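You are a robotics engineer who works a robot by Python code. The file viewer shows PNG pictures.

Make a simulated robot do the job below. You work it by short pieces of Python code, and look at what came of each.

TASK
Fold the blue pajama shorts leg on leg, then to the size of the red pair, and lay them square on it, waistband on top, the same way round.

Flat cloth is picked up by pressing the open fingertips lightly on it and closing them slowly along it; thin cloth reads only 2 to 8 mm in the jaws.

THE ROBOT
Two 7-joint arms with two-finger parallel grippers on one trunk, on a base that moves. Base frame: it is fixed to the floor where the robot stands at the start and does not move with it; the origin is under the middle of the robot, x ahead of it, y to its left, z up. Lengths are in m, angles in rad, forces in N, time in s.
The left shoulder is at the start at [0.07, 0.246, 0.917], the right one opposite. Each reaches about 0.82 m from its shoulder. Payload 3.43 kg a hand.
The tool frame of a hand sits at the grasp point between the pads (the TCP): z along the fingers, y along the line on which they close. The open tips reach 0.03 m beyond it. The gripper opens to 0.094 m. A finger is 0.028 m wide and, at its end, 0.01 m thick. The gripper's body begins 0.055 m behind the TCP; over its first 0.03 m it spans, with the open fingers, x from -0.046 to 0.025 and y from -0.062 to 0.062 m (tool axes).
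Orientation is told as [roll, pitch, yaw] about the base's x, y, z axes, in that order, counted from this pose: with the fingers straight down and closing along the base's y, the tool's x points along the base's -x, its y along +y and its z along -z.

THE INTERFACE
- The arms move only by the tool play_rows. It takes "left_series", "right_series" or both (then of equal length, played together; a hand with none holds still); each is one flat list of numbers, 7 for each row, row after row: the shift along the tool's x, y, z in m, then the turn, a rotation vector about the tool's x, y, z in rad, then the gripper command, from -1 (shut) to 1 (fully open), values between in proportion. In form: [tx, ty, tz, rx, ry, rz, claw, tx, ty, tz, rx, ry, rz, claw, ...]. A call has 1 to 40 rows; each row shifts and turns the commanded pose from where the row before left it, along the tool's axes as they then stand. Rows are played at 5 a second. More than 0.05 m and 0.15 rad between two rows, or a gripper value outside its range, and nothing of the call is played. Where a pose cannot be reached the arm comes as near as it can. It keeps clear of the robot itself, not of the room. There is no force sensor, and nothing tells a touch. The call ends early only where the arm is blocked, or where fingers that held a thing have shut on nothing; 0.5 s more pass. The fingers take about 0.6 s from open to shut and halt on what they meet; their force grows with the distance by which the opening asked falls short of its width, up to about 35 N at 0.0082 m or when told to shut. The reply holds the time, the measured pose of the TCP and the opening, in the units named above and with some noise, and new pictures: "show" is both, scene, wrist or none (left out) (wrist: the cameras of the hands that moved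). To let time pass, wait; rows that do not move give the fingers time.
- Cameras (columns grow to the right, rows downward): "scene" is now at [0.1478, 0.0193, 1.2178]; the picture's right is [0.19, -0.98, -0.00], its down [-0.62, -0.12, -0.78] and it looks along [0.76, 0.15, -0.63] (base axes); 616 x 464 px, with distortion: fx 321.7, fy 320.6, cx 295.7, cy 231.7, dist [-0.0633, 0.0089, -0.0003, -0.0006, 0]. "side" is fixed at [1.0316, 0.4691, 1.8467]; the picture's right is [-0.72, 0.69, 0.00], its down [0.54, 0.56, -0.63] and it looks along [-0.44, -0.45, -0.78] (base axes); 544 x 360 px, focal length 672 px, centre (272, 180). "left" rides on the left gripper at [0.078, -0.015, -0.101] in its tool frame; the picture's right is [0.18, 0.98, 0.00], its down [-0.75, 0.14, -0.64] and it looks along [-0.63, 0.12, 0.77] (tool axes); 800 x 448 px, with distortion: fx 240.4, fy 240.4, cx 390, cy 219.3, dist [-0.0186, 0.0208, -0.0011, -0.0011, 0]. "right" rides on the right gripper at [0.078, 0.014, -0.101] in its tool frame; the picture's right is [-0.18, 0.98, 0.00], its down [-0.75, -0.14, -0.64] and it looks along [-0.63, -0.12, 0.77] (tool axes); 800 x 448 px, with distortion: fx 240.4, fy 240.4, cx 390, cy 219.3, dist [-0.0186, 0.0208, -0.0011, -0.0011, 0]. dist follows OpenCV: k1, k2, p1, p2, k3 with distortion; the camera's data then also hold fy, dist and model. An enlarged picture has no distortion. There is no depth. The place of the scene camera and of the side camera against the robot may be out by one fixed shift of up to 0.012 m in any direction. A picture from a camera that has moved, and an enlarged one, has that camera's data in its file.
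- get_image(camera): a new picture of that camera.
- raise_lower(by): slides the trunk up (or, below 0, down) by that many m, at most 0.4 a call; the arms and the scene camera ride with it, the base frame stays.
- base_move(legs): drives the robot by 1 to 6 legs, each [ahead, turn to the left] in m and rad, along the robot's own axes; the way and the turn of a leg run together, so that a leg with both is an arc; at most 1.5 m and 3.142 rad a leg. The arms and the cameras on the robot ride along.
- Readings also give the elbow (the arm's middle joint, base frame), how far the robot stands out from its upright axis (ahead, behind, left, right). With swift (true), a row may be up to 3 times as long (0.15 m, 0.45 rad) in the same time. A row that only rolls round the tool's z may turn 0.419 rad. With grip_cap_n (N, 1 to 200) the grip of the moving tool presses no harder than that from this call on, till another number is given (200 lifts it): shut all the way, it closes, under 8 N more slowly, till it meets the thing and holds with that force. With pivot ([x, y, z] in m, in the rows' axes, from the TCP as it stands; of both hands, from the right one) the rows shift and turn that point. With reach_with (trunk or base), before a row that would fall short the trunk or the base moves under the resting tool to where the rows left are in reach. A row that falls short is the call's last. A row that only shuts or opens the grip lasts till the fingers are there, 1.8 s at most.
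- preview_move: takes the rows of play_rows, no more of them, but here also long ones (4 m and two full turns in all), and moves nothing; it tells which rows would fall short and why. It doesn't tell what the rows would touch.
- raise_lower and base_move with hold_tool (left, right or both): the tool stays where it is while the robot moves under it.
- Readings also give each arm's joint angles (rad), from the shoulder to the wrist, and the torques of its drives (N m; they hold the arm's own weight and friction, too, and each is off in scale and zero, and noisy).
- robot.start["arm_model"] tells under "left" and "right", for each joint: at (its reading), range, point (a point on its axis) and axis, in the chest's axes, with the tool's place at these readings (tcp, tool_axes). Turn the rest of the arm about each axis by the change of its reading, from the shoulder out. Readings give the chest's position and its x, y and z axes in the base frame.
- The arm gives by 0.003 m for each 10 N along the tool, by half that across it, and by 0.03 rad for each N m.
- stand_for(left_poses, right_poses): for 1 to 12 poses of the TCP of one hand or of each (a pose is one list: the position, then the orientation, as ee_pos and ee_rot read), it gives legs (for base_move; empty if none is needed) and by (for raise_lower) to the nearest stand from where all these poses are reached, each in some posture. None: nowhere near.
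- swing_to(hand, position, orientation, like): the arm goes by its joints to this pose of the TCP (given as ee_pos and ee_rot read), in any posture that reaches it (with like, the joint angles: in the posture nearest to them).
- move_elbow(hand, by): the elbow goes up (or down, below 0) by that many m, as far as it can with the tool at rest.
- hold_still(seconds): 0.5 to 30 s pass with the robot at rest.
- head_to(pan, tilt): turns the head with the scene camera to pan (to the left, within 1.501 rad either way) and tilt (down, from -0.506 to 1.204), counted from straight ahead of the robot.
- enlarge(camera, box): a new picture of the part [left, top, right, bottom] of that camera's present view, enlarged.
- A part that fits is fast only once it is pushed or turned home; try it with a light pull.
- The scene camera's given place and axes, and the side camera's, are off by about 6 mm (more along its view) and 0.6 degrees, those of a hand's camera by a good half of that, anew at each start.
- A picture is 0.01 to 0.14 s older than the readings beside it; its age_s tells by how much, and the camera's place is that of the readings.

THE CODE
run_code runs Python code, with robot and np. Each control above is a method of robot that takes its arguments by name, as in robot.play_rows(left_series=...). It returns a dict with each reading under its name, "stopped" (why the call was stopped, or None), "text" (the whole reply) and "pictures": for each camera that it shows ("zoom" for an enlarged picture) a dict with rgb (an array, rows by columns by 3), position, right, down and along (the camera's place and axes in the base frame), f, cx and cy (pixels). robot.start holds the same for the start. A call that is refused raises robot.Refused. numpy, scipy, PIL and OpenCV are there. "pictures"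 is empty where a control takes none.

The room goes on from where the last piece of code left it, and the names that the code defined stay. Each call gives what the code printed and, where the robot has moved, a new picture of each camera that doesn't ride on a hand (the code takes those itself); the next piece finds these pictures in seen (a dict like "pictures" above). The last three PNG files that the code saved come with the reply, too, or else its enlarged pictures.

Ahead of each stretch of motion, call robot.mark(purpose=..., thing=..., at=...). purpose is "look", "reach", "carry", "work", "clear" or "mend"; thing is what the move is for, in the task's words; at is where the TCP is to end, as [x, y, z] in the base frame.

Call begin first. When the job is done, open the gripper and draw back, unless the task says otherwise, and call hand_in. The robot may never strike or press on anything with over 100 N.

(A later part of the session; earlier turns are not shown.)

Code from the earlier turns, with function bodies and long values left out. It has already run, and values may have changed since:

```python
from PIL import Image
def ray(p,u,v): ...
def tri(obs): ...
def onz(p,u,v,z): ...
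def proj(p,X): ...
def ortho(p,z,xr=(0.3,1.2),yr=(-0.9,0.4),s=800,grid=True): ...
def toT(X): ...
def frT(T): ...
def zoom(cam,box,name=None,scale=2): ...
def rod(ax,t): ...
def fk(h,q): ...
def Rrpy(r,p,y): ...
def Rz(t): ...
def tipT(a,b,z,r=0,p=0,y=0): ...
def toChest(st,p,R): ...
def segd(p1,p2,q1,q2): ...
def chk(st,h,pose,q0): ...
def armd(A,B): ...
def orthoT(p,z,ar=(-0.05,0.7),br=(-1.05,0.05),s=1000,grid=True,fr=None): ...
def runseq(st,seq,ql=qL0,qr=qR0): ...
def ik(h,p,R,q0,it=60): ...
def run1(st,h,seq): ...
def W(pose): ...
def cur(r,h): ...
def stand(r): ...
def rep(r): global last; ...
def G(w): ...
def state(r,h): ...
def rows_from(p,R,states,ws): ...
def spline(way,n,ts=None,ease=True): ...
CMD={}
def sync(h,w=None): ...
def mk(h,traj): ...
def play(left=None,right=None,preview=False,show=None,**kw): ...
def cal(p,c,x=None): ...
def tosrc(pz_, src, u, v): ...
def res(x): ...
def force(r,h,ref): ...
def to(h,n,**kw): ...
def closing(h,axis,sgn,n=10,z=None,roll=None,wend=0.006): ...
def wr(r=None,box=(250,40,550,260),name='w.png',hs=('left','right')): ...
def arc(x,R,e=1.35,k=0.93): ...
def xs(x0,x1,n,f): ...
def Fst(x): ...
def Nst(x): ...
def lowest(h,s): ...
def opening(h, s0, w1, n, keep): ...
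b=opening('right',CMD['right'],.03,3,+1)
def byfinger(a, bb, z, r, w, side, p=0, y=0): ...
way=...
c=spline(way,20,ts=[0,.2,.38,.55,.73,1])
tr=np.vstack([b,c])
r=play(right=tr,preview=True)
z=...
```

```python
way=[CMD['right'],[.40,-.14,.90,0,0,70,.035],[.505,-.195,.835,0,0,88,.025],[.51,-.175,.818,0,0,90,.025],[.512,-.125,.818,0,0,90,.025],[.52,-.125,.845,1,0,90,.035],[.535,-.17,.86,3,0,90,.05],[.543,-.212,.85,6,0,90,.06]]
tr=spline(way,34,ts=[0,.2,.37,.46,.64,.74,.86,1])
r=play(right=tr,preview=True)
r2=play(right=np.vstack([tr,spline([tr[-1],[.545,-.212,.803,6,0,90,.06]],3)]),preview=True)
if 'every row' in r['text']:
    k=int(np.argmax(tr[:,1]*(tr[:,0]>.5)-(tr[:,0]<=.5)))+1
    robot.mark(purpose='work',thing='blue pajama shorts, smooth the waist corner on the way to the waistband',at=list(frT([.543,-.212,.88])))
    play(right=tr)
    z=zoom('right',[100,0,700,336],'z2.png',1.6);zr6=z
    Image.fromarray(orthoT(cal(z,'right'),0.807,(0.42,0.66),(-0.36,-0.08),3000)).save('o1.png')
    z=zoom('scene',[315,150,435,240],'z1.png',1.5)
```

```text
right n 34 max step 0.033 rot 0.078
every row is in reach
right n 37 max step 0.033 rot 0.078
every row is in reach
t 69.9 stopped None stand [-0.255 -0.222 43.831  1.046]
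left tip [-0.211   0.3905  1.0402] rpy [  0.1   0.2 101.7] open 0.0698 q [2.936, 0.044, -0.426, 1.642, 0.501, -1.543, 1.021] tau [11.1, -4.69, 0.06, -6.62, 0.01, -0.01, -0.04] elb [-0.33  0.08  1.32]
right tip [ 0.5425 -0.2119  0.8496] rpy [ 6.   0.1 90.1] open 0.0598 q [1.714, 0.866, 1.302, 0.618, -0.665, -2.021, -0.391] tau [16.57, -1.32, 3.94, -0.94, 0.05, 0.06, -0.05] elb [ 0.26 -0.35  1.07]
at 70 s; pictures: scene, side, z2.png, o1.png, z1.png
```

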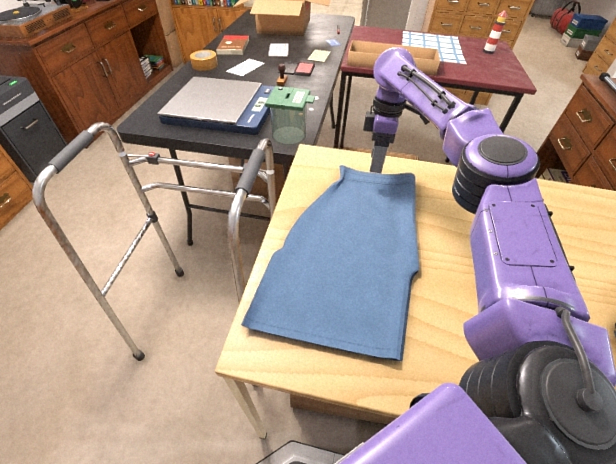

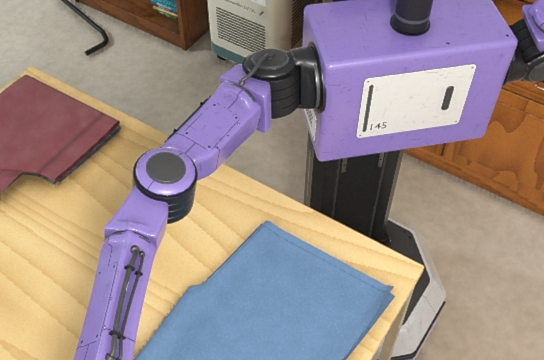

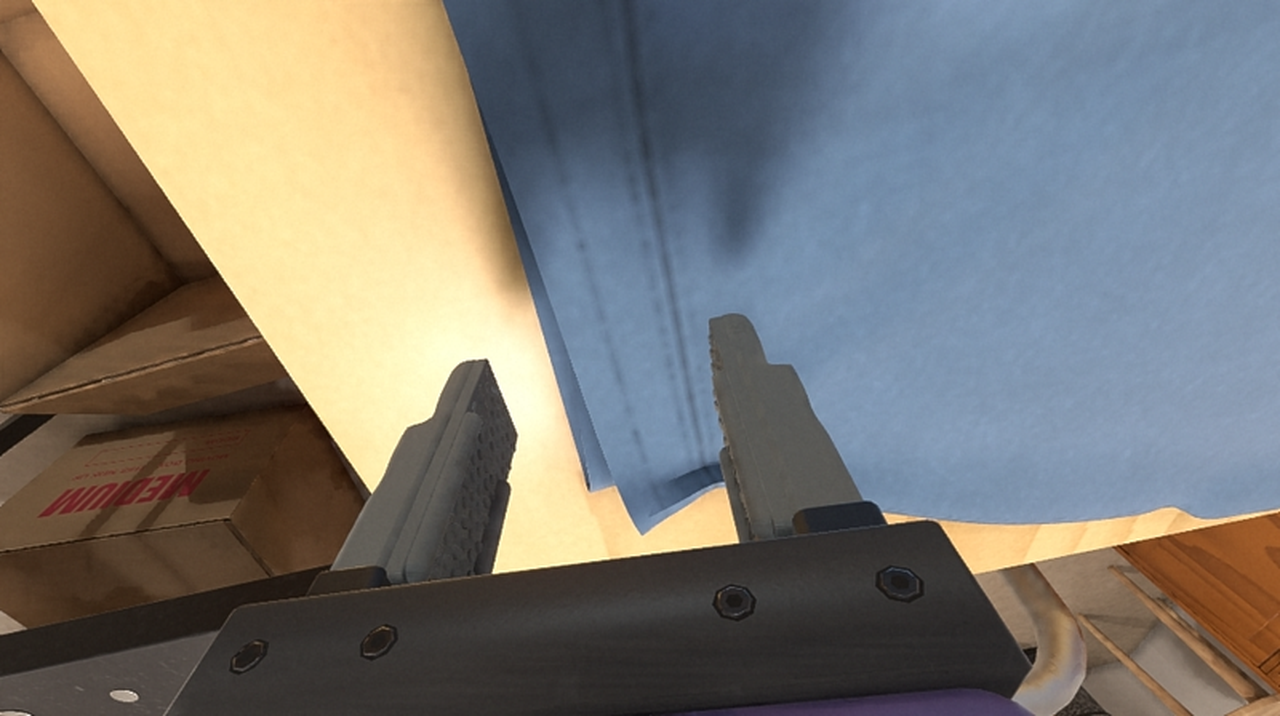

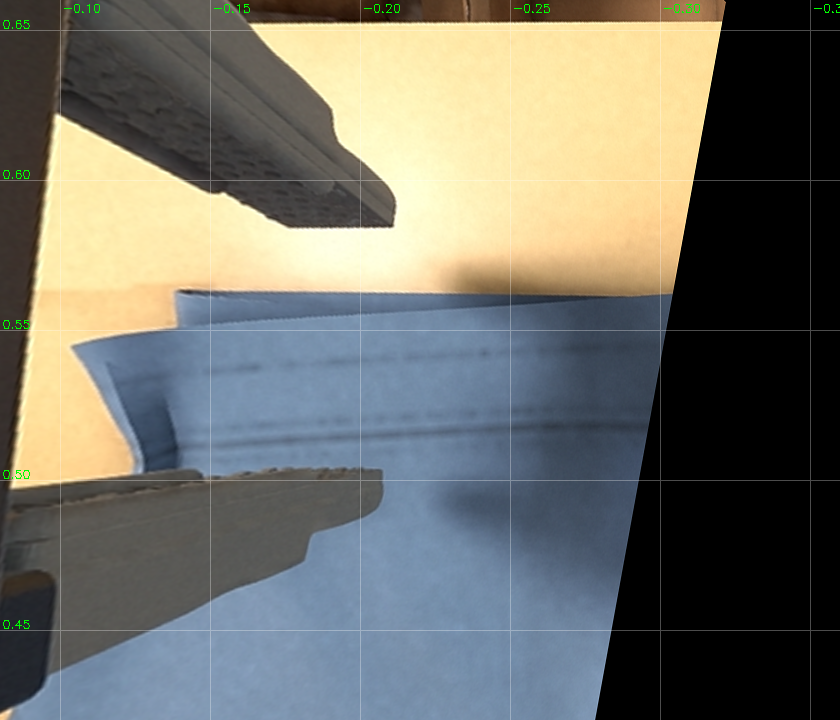

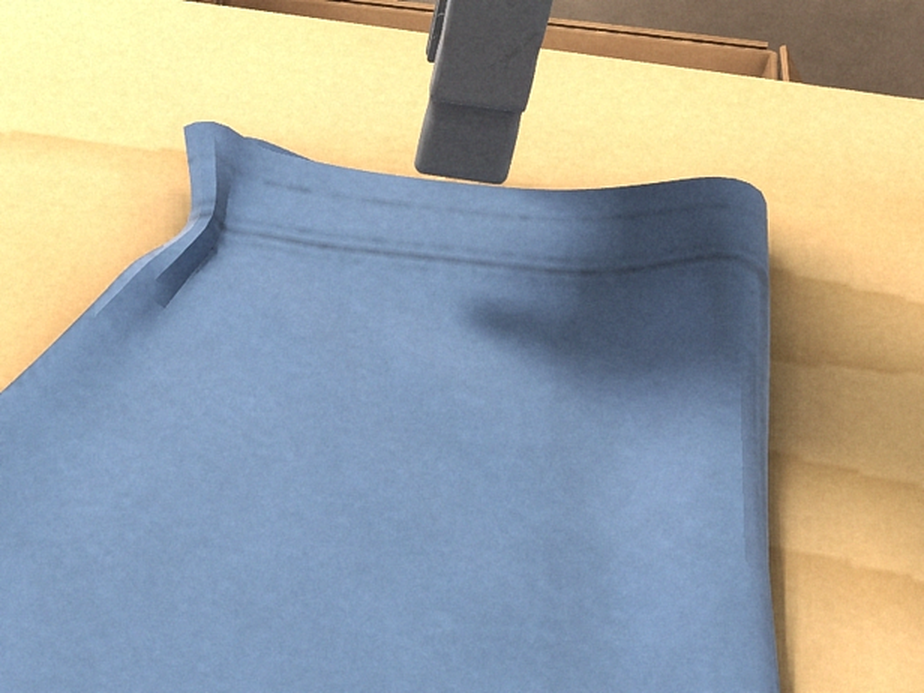

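```python
robot.mark(purpose='reach',thing='blue pajama shorts, waistband',at=list(frT([.548,-.21,.833])))
ref=last
r=play(right=to('right',7,a=.544,b=-.21,z=.8005,r=6.5))
z=zoom('right',[240,70,540,238],'z2.png',1.3)
```

```text
t 71.7 stopped None stand [-0.255 -0.222 43.831  1.046]
left tip [-0.2128  0.3904  1.0404] rpy [  0.    0.2 101.7] open 0.0698 q [2.936, 0.044, -0.426, 1.641, 0.501, -1.545, 1.021] tau [10.93, -4.2, -0.54, -6.35, -0.04, 0.06, -0.01] elb [-0.33  0.08  1.32]
right tip [ 0.5439 -0.2096  0.8051] rpy [ 6.1  0.  90.1] open 0.0598 q [1.6, 0.836, 1.354, 0.559, -0.723, -1.925, -0.468] tau [12.73, -0.22, 2.11, -0.38, 0.15, -0.09, -0.03] elb [ 0.26 -0.34  1.05]
at 72 s; pictures: scene, side, z2.png
```

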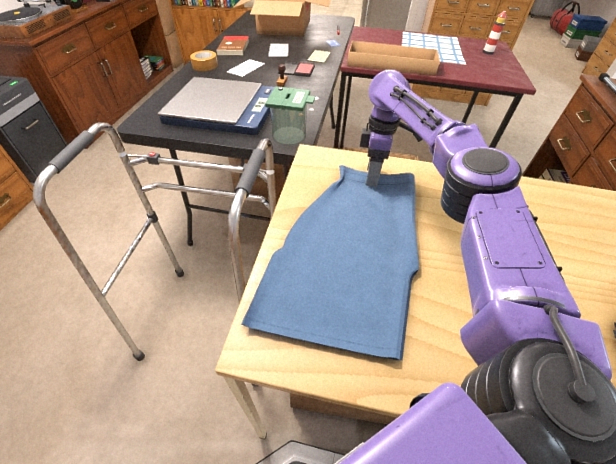

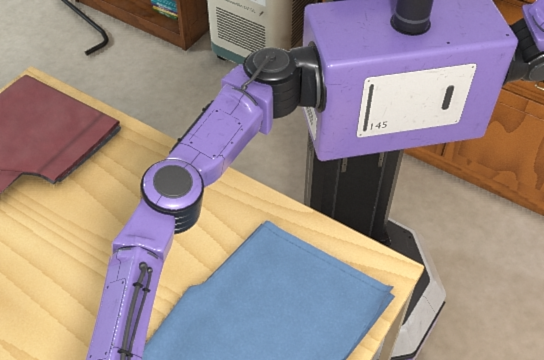

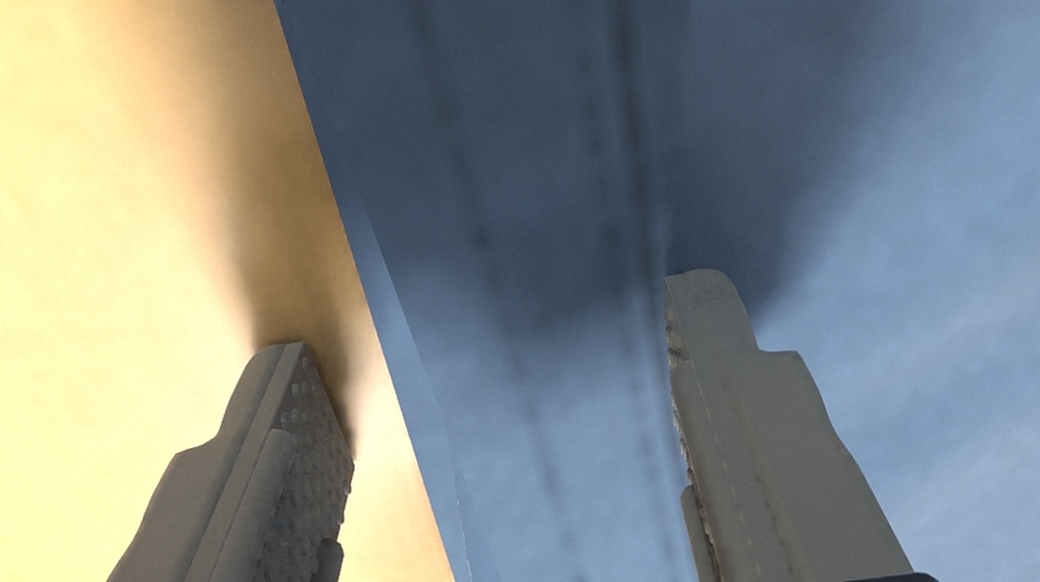

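```python
r=play(right=closing('right',0,-1,n=10,z=.8005,roll=5.2,wend=.01))
z=zoom('right',[240,70,540,238],'z2.png',1.3)
z=zoom('scene',[315,150,435,240],'z1.png',1.5)
```

```text
t 74.1 stopped None stand [-0.255 -0.221 43.831  1.046]
left tip [-0.2125  0.3905  1.0402] rpy [  0.    0.2 101.7] open 0.0698 q [2.936, 0.044, -0.426, 1.641, 0.501, -1.545, 1.021] tau [11.54, -4.8, -0.65, -7.03, 0.06, 0.09, -0.04] elb [-0.33  0.08  1.32]
right tip [ 0.5193 -0.2094  0.8061] rpy [ 4.9 -0.4 89.8] open 0.0101 q [1.665, 1.011, 1.318, 0.908, -0.778, -1.854, -0.333] tau [9.38, -0.96, 2.63, 0.26, 0.47, -0.28, -0.03] elb [ 0.26 -0.39  1.06]
at 74 s; pictures: scene, side, z2.png, z1.png
```

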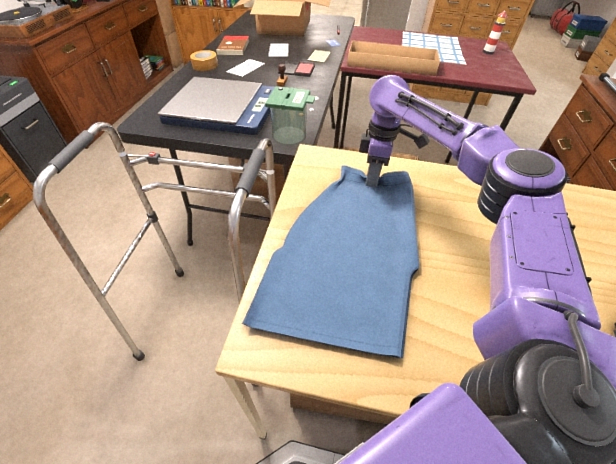

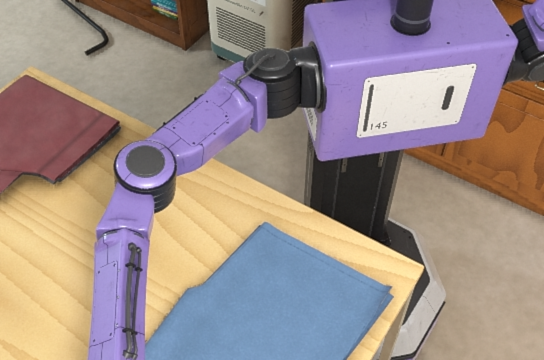

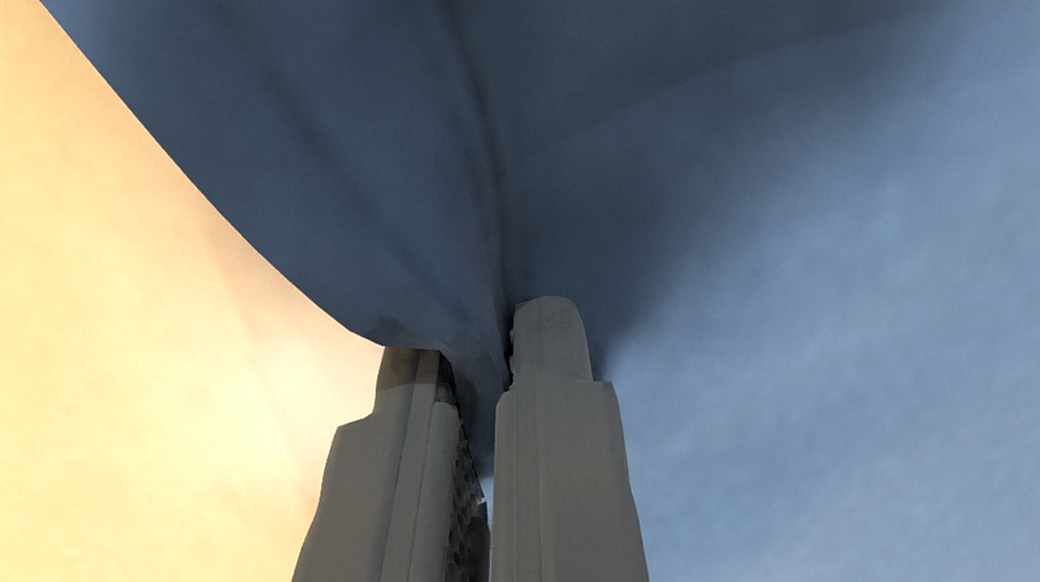

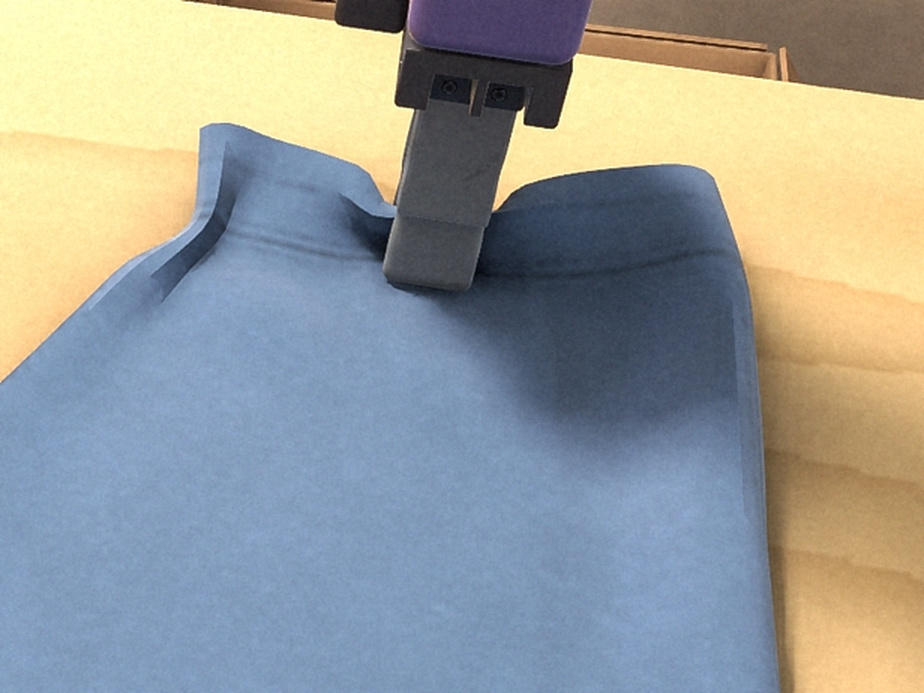

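```python
def Wst(x):
    return np.array([np.interp(x,[-1,1],[.517,.058]),-.21,.809+np.interp(x,[-1,1],[0,.012])+arc(x,.228,1.3,.92),np.interp(x,[-1,0,.3,1],[5,-3,-10,-32]),0,90,0])
X=xs(-1,.22,20,Wst);tr=np.array([Wst(x) for x in X])
r=play(right=tr,preview=True)
run1((-.31,-.246,5,1.047),'right',[tipT(*Wst(x)[:6]) for x in(.22,.6,1)])
if 'every row' in r['text']:
    robot.mark(purpose='work',thing='blue pajama shorts, fold to the size of the red pair',at=list(frT([.235,-.21,1.03])))
    play(right=tr)
    z=zoom('right',[100,0,700,336],'z2.png',1.3)
    z=zoom('side',[100,150,420,360],'z1.png')
```

```text
right n 20 max step 0.024 rot 0.029
every row is in reach
(-0.31, -0.246, 5, 1.047) right
  0.000 0.535 [ 2.01  0.23  1.48  1.29 -0.63 -2.01  0.23] wrist [ 0.52 -0.01  0.17] elb [ 0.33 -0.28  0.12]
  0.000 0.416 [ 2.05  0.38  1.4   1.89 -0.94 -1.75  0.54] wrist [0.39 0.   0.1 ] elb [ 0.32 -0.33  0.13]
  0.000 0.321 [ 1.96  0.21  1.21  2.26 -1.4  -1.71  1.14] wrist [ 0.25  0.01 -0.04] elb [ 0.34 -0.28  0.1 ]
t 78.6 stopped None stand [-0.255 -0.222 43.831  1.046]
left tip [-0.2111  0.3905  1.0402] rpy [  0.1   0.2 101.7] open 0.0698 q [2.936, 0.044, -0.426, 1.641, 0.501, -1.545, 1.021] tau [10.94, -4.29, -0.59, -6.9, 0.07, 0.08, -0.01] elb [-0.33  0.08  1.32]
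right tip [ 0.2368 -0.2103  1.0028] rpy [-7.9 -0.1 90.2] open 0.0101 q [2.485, 1.447, 1.227, 2.248, -0.267, -2.517, 1.007] tau [8.03, -6.81, 5.86, -2.47, 0.09, -0.13, -0.01] elb [ 0.2  -0.52  1.09]
at 79 s; pictures: scene, side, z2.png, z1.png
```

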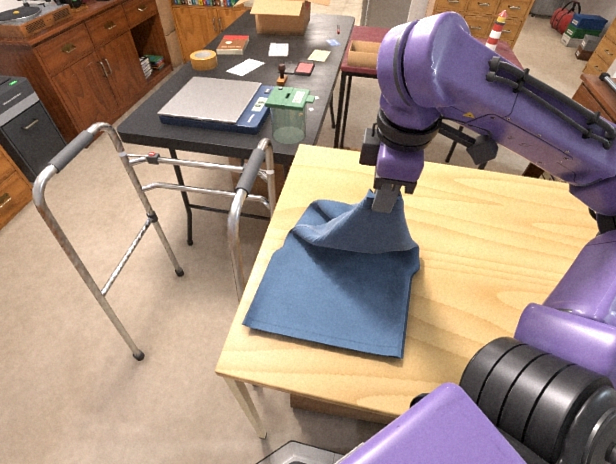

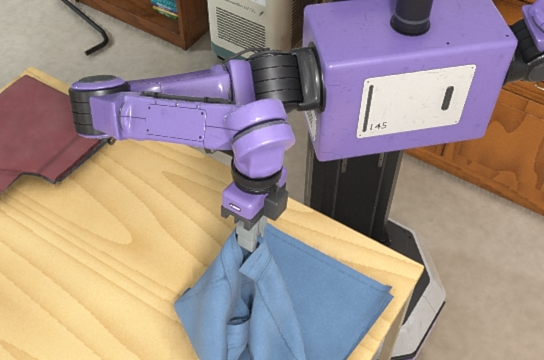

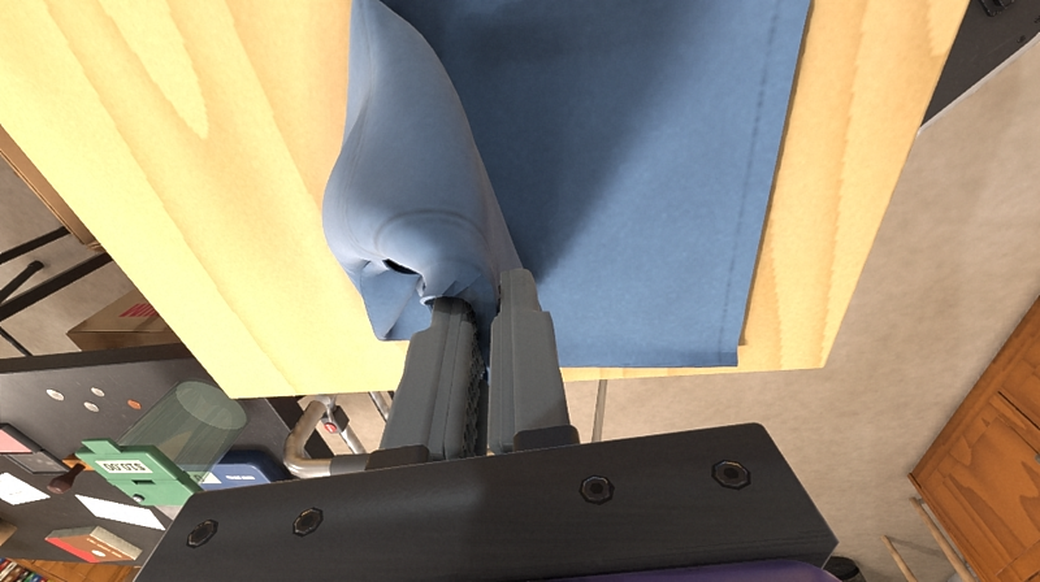

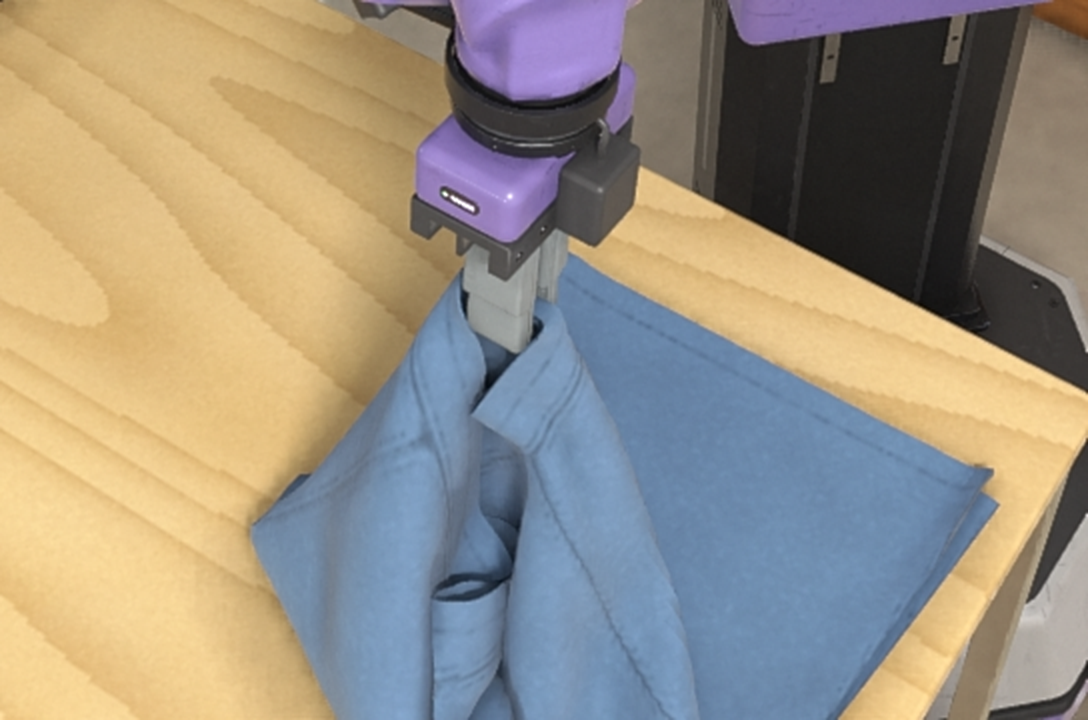

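```python
z=zoom('side',[160,210,340,360],'z1.png',2.3)
z=zoom('scene',[270,160,450,300],'z2.png',2)
z=zoom('right',[240,60,460,220],'z3.png',1.5)
```

```text
at 79 s; pictures: z1.png, z2.png, z3.png
```

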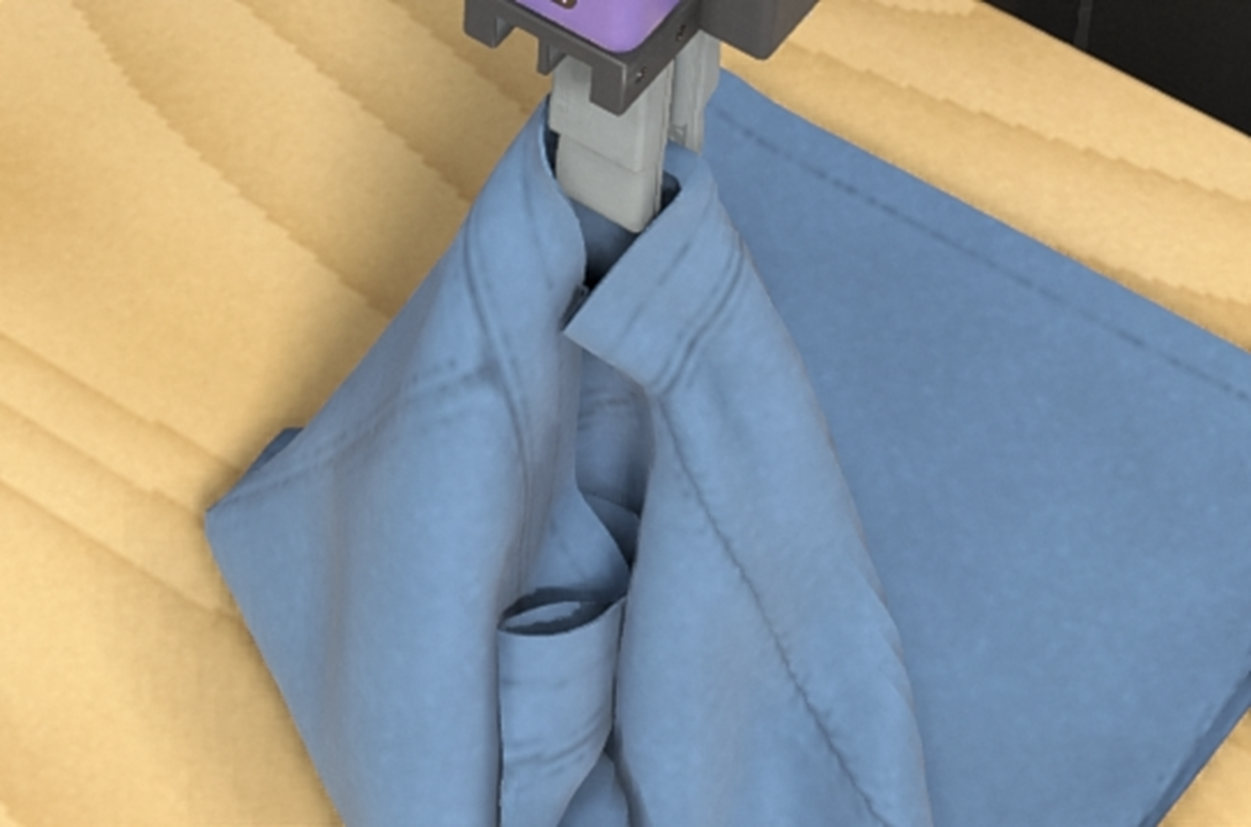

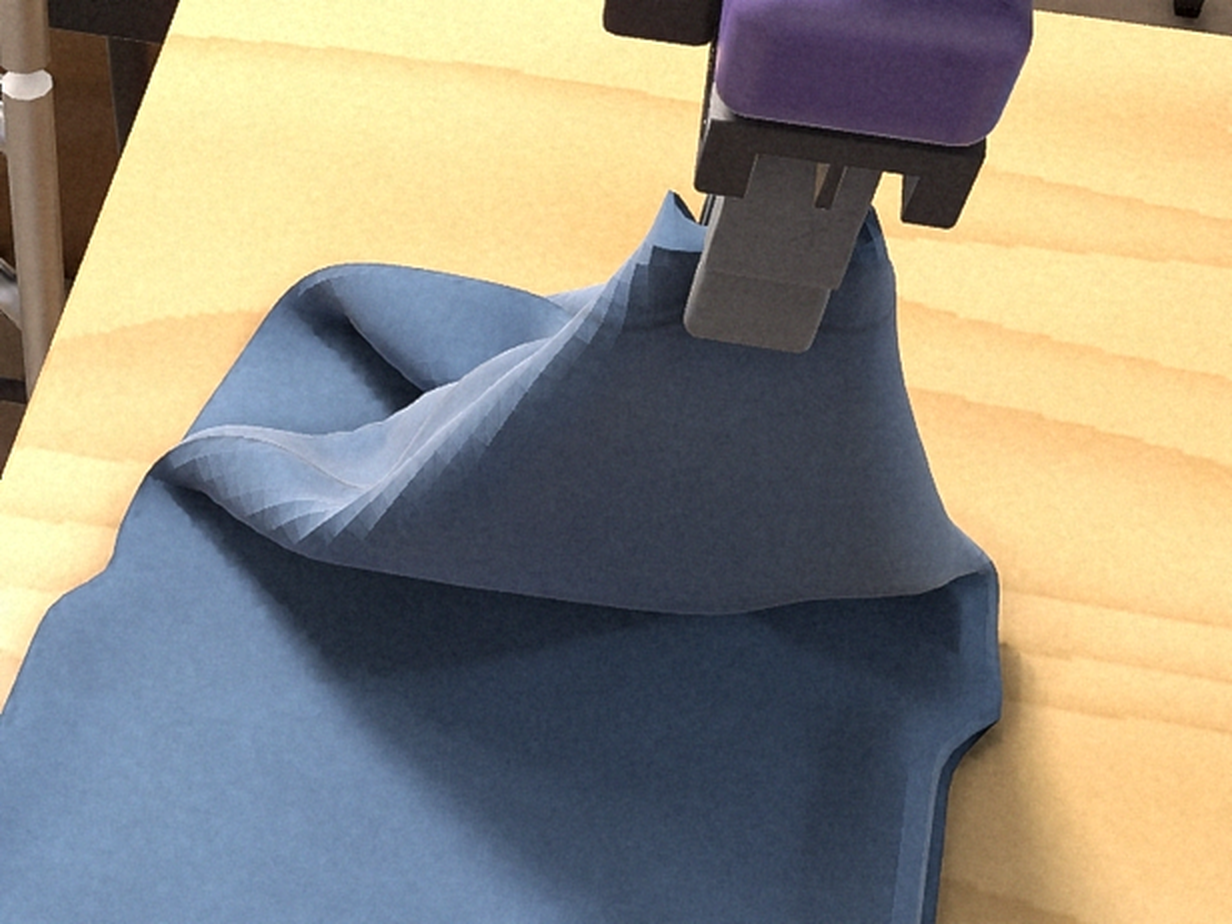

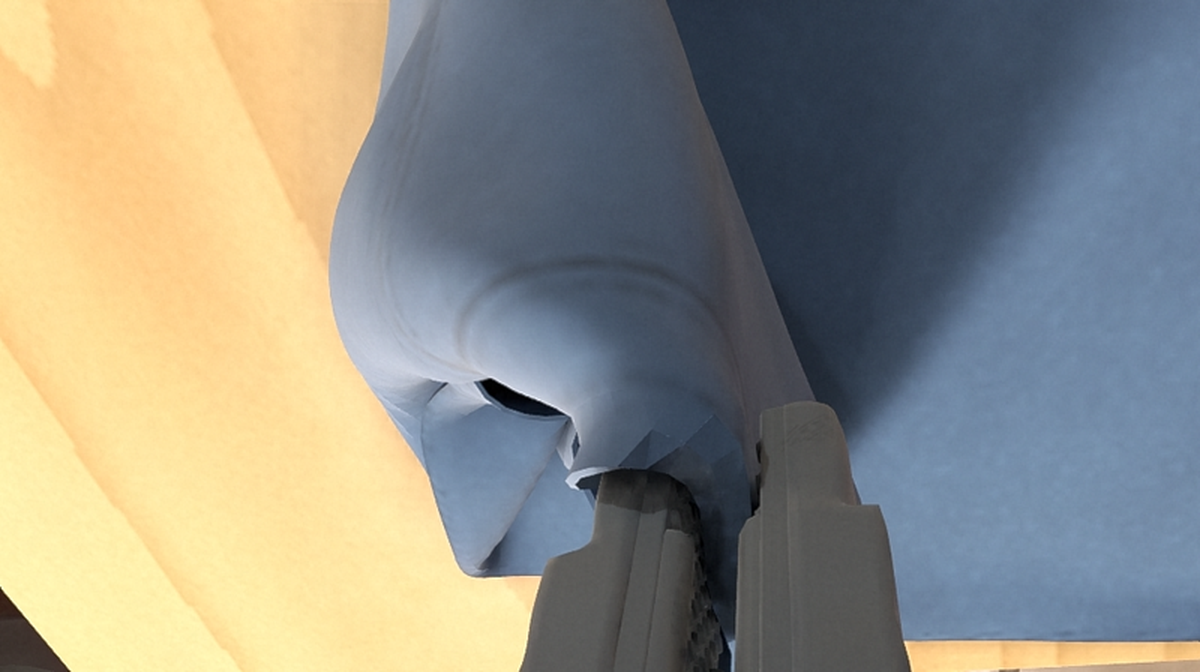

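```python
zA=zoom('side',[160,210,340,360]);zB=zoom('scene',[270,160,450,300]);zC=zoom('right',[240,60,460,220])
def t3(*o):
    X,e=tri([(cal(p,c),u/s,v/s) for p,c,s,u,v in o]);return toT(X),e
A_=lambda u,v:(zA,'side',2.3,u,v);B_=lambda u,v:(zB,'scene',2,u,v);C_=lambda u,v:(zC,'right',1.5,u,v)
print('opening',t3(A_(560,612),C_(520,398)))
print('opening end',t3(A_(500,622),C_(478,382)),t3(A_(625,598),C_(568,418)))
print('U corner',t3(A_(565,331),B_(670,191)),t3(A_(565,331),C_(568,483)),t3(A_(565,331),C_(570,470)))
print('Lo far',toT(onz(cal(zB,'scene'),320/2,268/2,.82)),toT(onz(cal(zC,'right'),470/1.5,575/1.5,.82)))
print('crotch',toT(onz(cal(zA,'side'),210/2.3,515/2.3,.82)))
z=zoom('side',[215,225,285,340],'z1.png',2.3)
z=zoom('right',[305,135,385,180],'z3.png',1.5)
```

```text
opening (array([ 0.3155, -0.187 ,  0.9006]), [0.0026, 0.0026])
opening end (array([ 0.3259, -0.1961,  0.9029]), [0.0008, 0.0008]) (array([ 0.3035, -0.1769,  0.8988]), [0.0058, 0.0058])
U corner (array([ 0.2798, -0.1966,  0.9894]), [0.0059, 0.0059]) (array([ 0.2748, -0.2067,  0.9786]), [0.0001, 0.0001]) (array([ 0.2742, -0.2078,  0.9766]), [0.0004, 0.0004])
Lo far [ 0.4045 -0.0847  0.82  ] [ 0.4059 -0.0825  0.82  ]
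crotch [ 0.3138 -0.3211  0.82  ]
at 79 s; pictures: z1.png, z3.png
```

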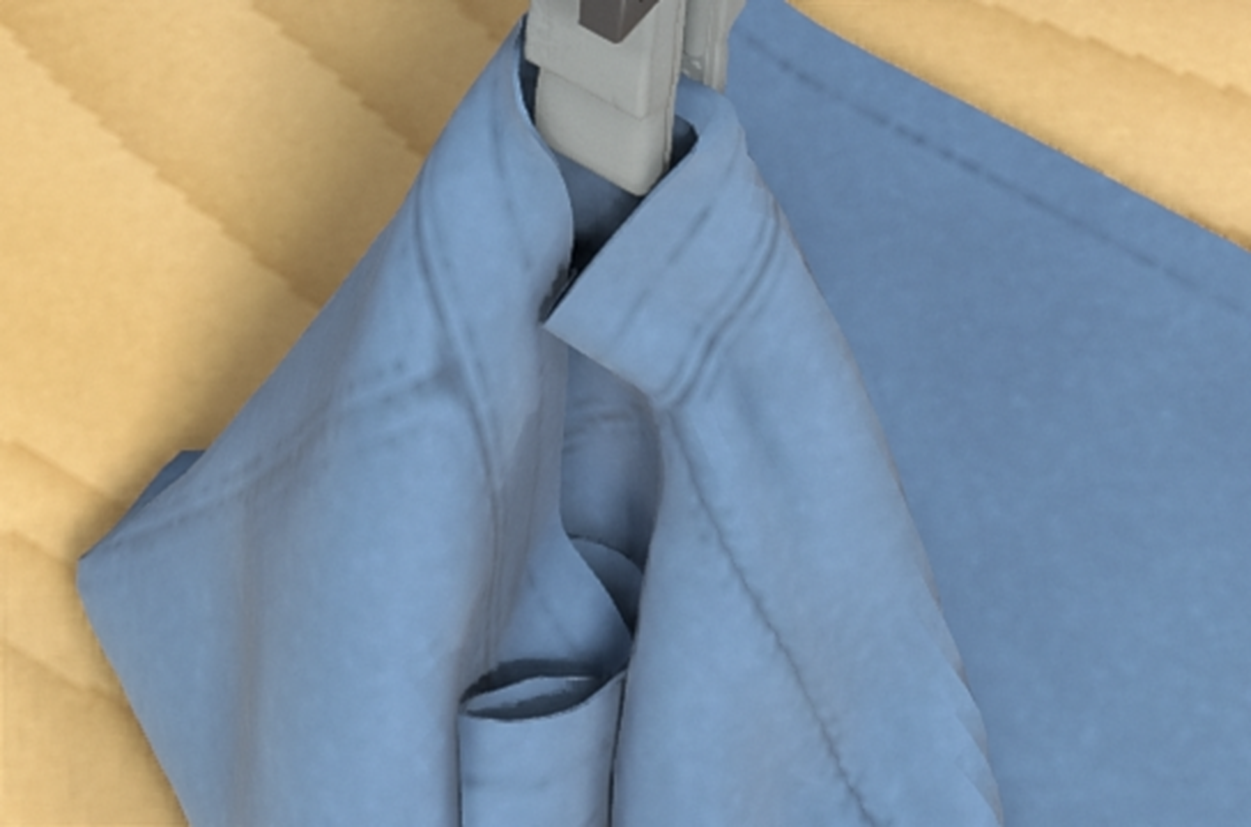

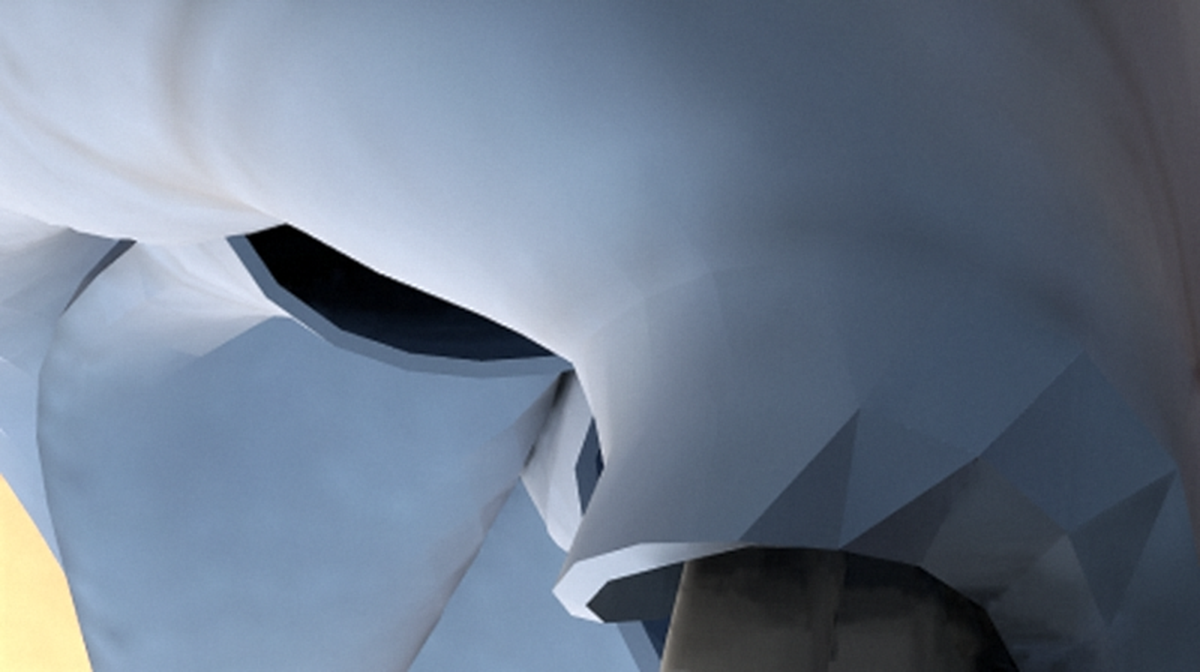

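```python
robot.mark(purpose='work',thing='blue pajama shorts, fold to the size of the red pair',at=list(last['right_ee_pos']))
r=robot.base_move(legs=[[-0.065,-0.72]],hold_tool='right');rep(r)
sync('left');sync('right')
r=robot.head_to(pan=0.0,tilt=0.9)
z=zoom('side',[140,190,400,360],'z1.png',2)
```

```text
t 85.5 stopped None stand [-0.312 -0.246  2.979  1.046]
left tip [0.1223 0.1858 1.04  ] rpy [ 0.2  0.2 60.4] open 0.0698 q [2.934, 0.044, -0.426, 1.642, 0.501, -1.545, 1.021] tau [11.98, -5.11, 0.25, -6.35, 0.08, 0.09, -0.03] elb [-0.17  0.03  1.32]
right tip [ 0.2368 -0.2108  1.0028] rpy [-7.9 -0.1 89.7] open 0.0101 q [1.934, 0.171, 1.581, 1.223, -0.667, -2.096, 0.262] tau [16.93, 1.96, 7.01, -1.93, 0.03, -0.05, -0.06] elb [ 0.04 -0.5   1.15]
at 87 s; pictures: scene, side, z1.png
```

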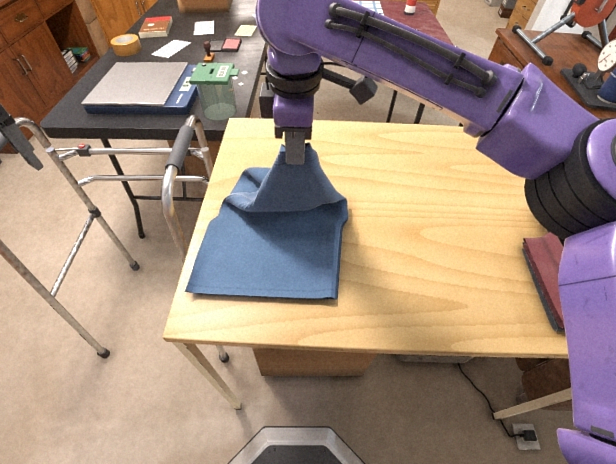

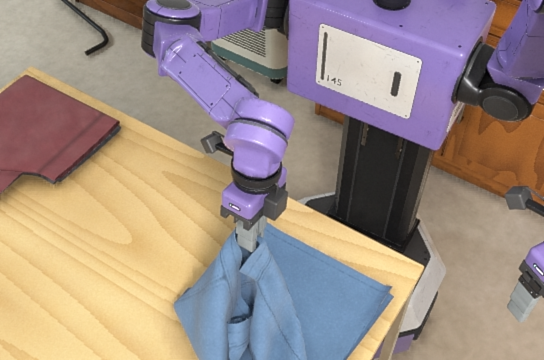

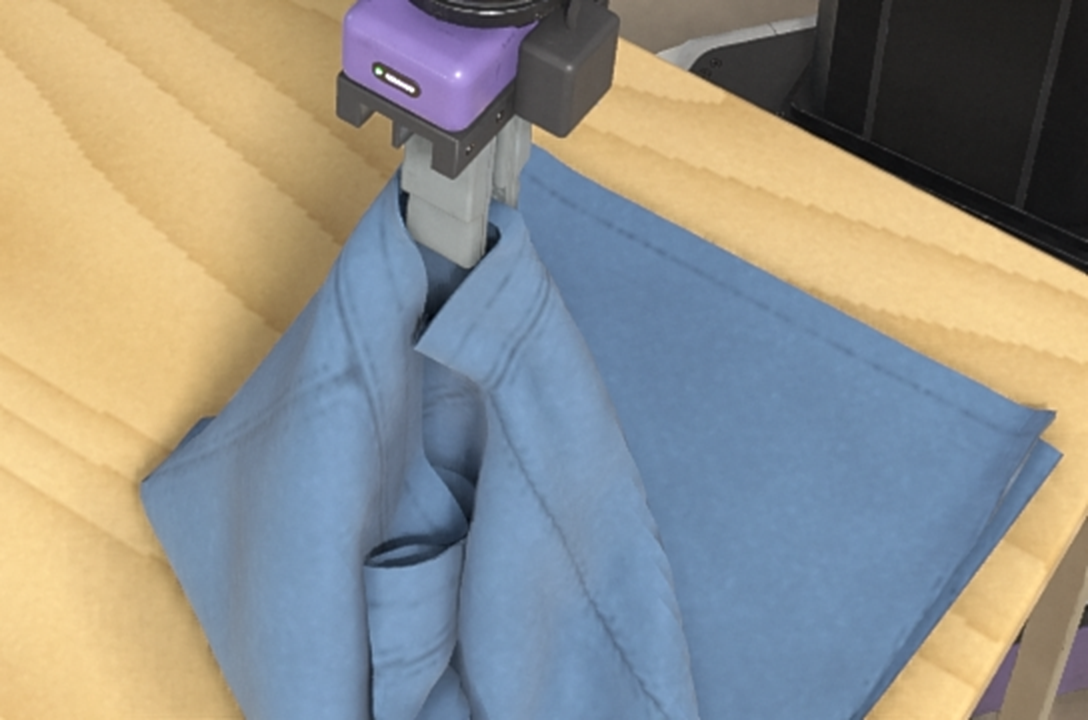

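```python
def Wst(x):
    return np.array([np.interp(x,[-1,1],[.517,.056]),-.21,.809+np.interp(x,[-1,1],[0,.011])+arc(x,.228,1.3,.92),np.interp(x,[-1,0,.22,1],[5,-3,-8,-42]),0,90,0])
X=xs(.22,1,14,Wst);tr=np.array([Wst(x) for x in X]);print(lowest('right',tr[-1]))
r=play(right=tr,preview=True)
if 'every row' in r['text']:
    robot.mark(purpose='work',thing='blue pajama shorts, fold to the size of the red pair',at=list(frT([.036,-.21,.842])))
    play(right=tr)
    z=zoom('right',[100,0,700,336],'z2.png',1.3)
    z=zoom('side',[140,190,400,360],'z1.png')
    z=zoom('scene',[170,170,390,335],'z3.png')
```

```text
[np.float64(0.8133), np.float64(0.8417), np.float64(0.8814)]
right n 14 max step 0.025 rot 0.058
every row is in reach
t 90.1 stopped None stand [-0.312 -0.246  2.979  1.046]
left tip [0.1222 0.1858 1.0398] rpy [ 0.2  0.2 60.4] open 0.0698 q [2.934, 0.044, -0.426, 1.642, 0.501, -1.545, 1.021] tau [12.09, -4.15, -0.37, -7.16, 0.11, -0.02, -0.04] elb [-0.17  0.03  1.32]
right tip [ 0.0565 -0.2097  0.8198] rpy [-41.9  -0.2  90.3] open 0.0104 q [1.941, 0.096, 1.187, 2.283, -1.51, -1.855, 1.326] tau [11.02, 1.45, 5.77, -0.91, -0.24, -0.42, -0.11] elb [ 0.04 -0.48  1.14]
at 90 s; pictures: scene, side, z2.png, z1.png, z3.png
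```

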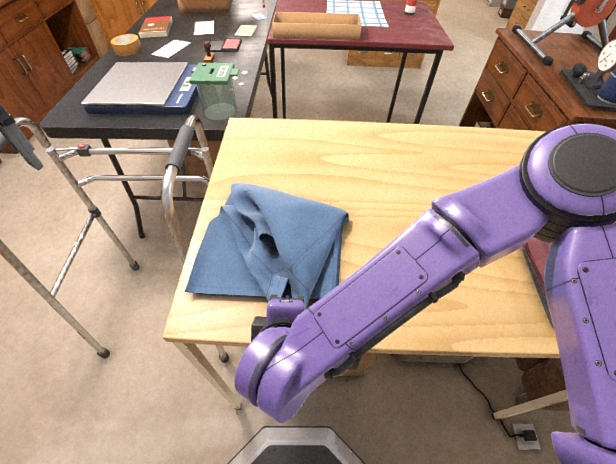

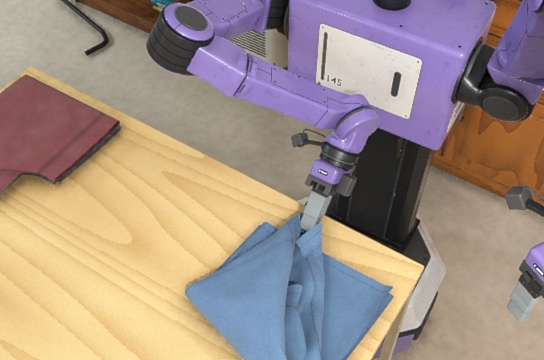

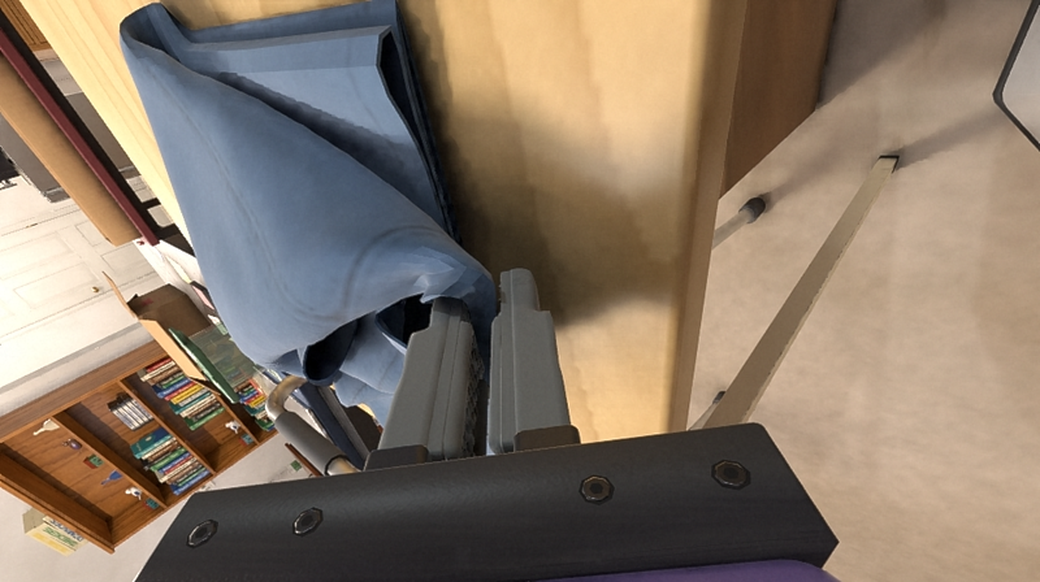

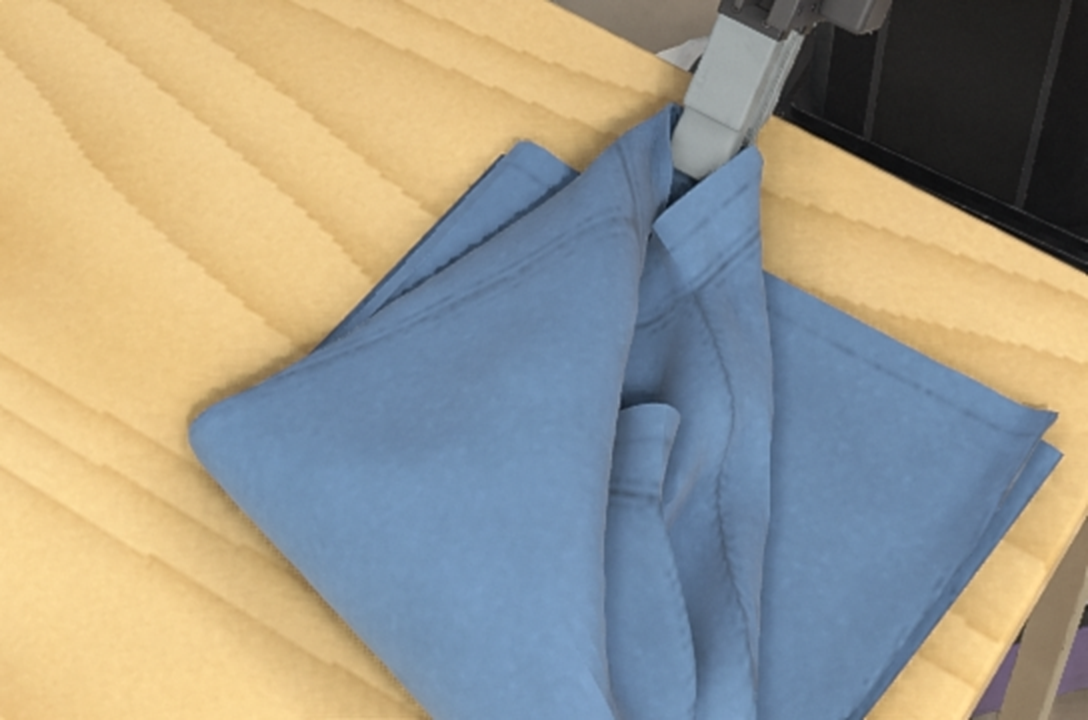

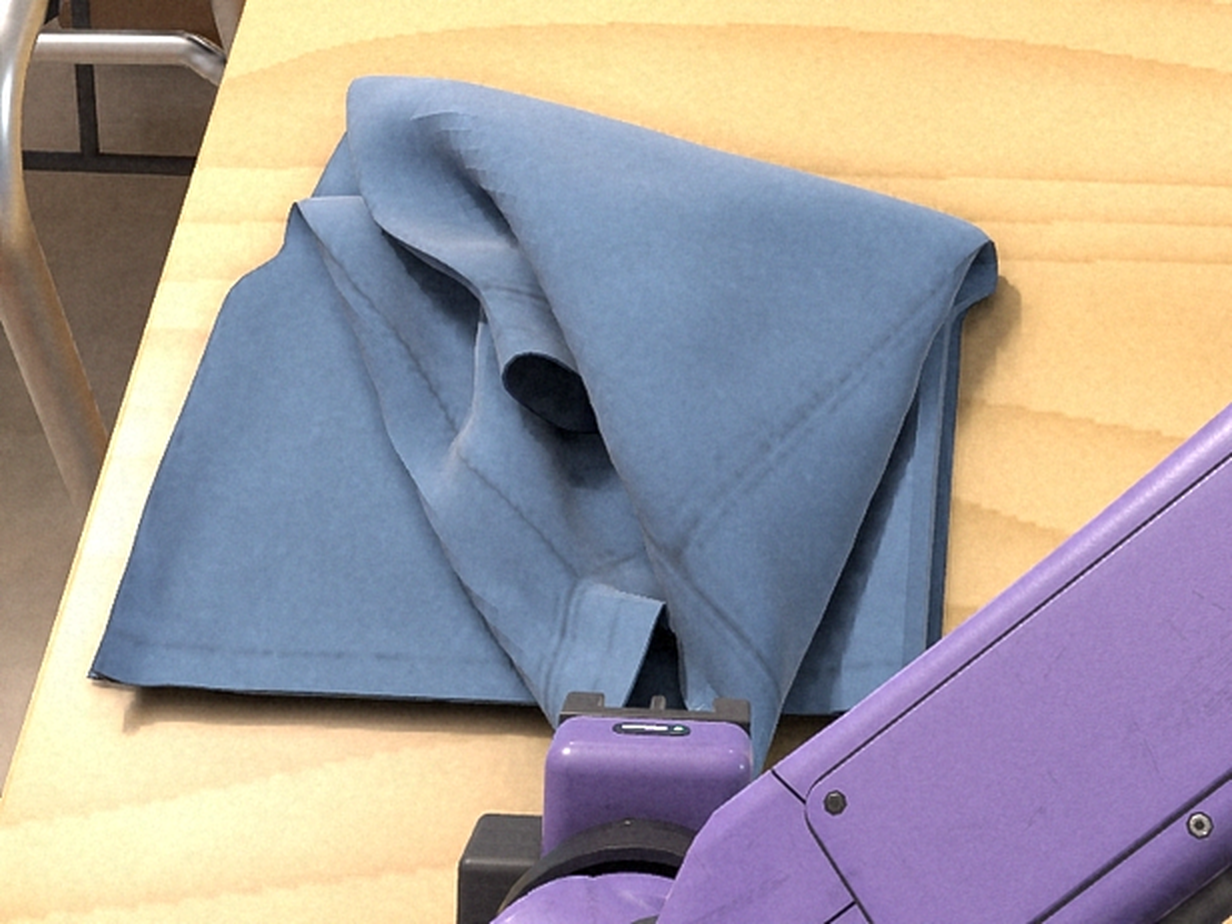

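```python
def opening(h,s0,w1,n,keep,w0=None):
    out=[];R=tipT(*s0[:6])[1];w0=last[h+'_opening'] if w0 is None else w0
    for i in range(1,n+1):
        t=np.array(s0,float);w=w0+(w1-w0)*i/n;t[6]=w;t[:3]-=keep*R[:,1]*(w-w0)/2;out.append(t)
    return np.array(out)
b=opening('right',CMD['right'],.04,3,+1)
way=[b[-1],[.03,-.21,.838,-33,0,90,.04],[.0,-.22,.875,-18,0,85,.04],[.02,-.30,.96,0,0,60,.04]]
tr=np.vstack([b,spline(way,14)])
r=play(right=tr,preview=True)
if 'every row' in r['text']:
    robot.mark(purpose='clear',thing='blue pajama shorts, waistband',at=list(frT([.02,-.30,.99])))
    play(right=tr)
    zC=zoom('right',[200,0,800,336],'z2.png',1.5)
    zA=zoom('side',[160,200,400,360],'z1.png',2.2)
    zB=zoom('scene',[170,170,390,335],'z3.png')
```

```text
right n 17 max step 0.028 rot 0.119
every row is in reach
t 94.2 stopped None stand [-0.312 -0.246  2.979  1.047]
left tip [0.1221 0.1857 1.0401] rpy [ 0.2  0.2 60.4] open 0.0698 q [2.934, 0.044, -0.426, 1.642, 0.501, -1.543, 1.021] tau [11.37, -4.94, -0.61, -6.23, -0.02, 0.06, -0.06] elb [-0.17  0.03  1.32]
right tip [ 0.0198 -0.3002  0.9604] rpy [ 0.  -0.2 60. ] open 0.0403 q [2.107, 0.675, 1.518, 2.197, -0.464, -1.888, 1.114] tau [11.38, -0.54, 6.31, -3.17, 0.21, -0.06, 0.0] elb [-0.01 -0.64  1.17]
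at 94 s; pictures: scene, side, z2.png, z1.png, z3.png
```

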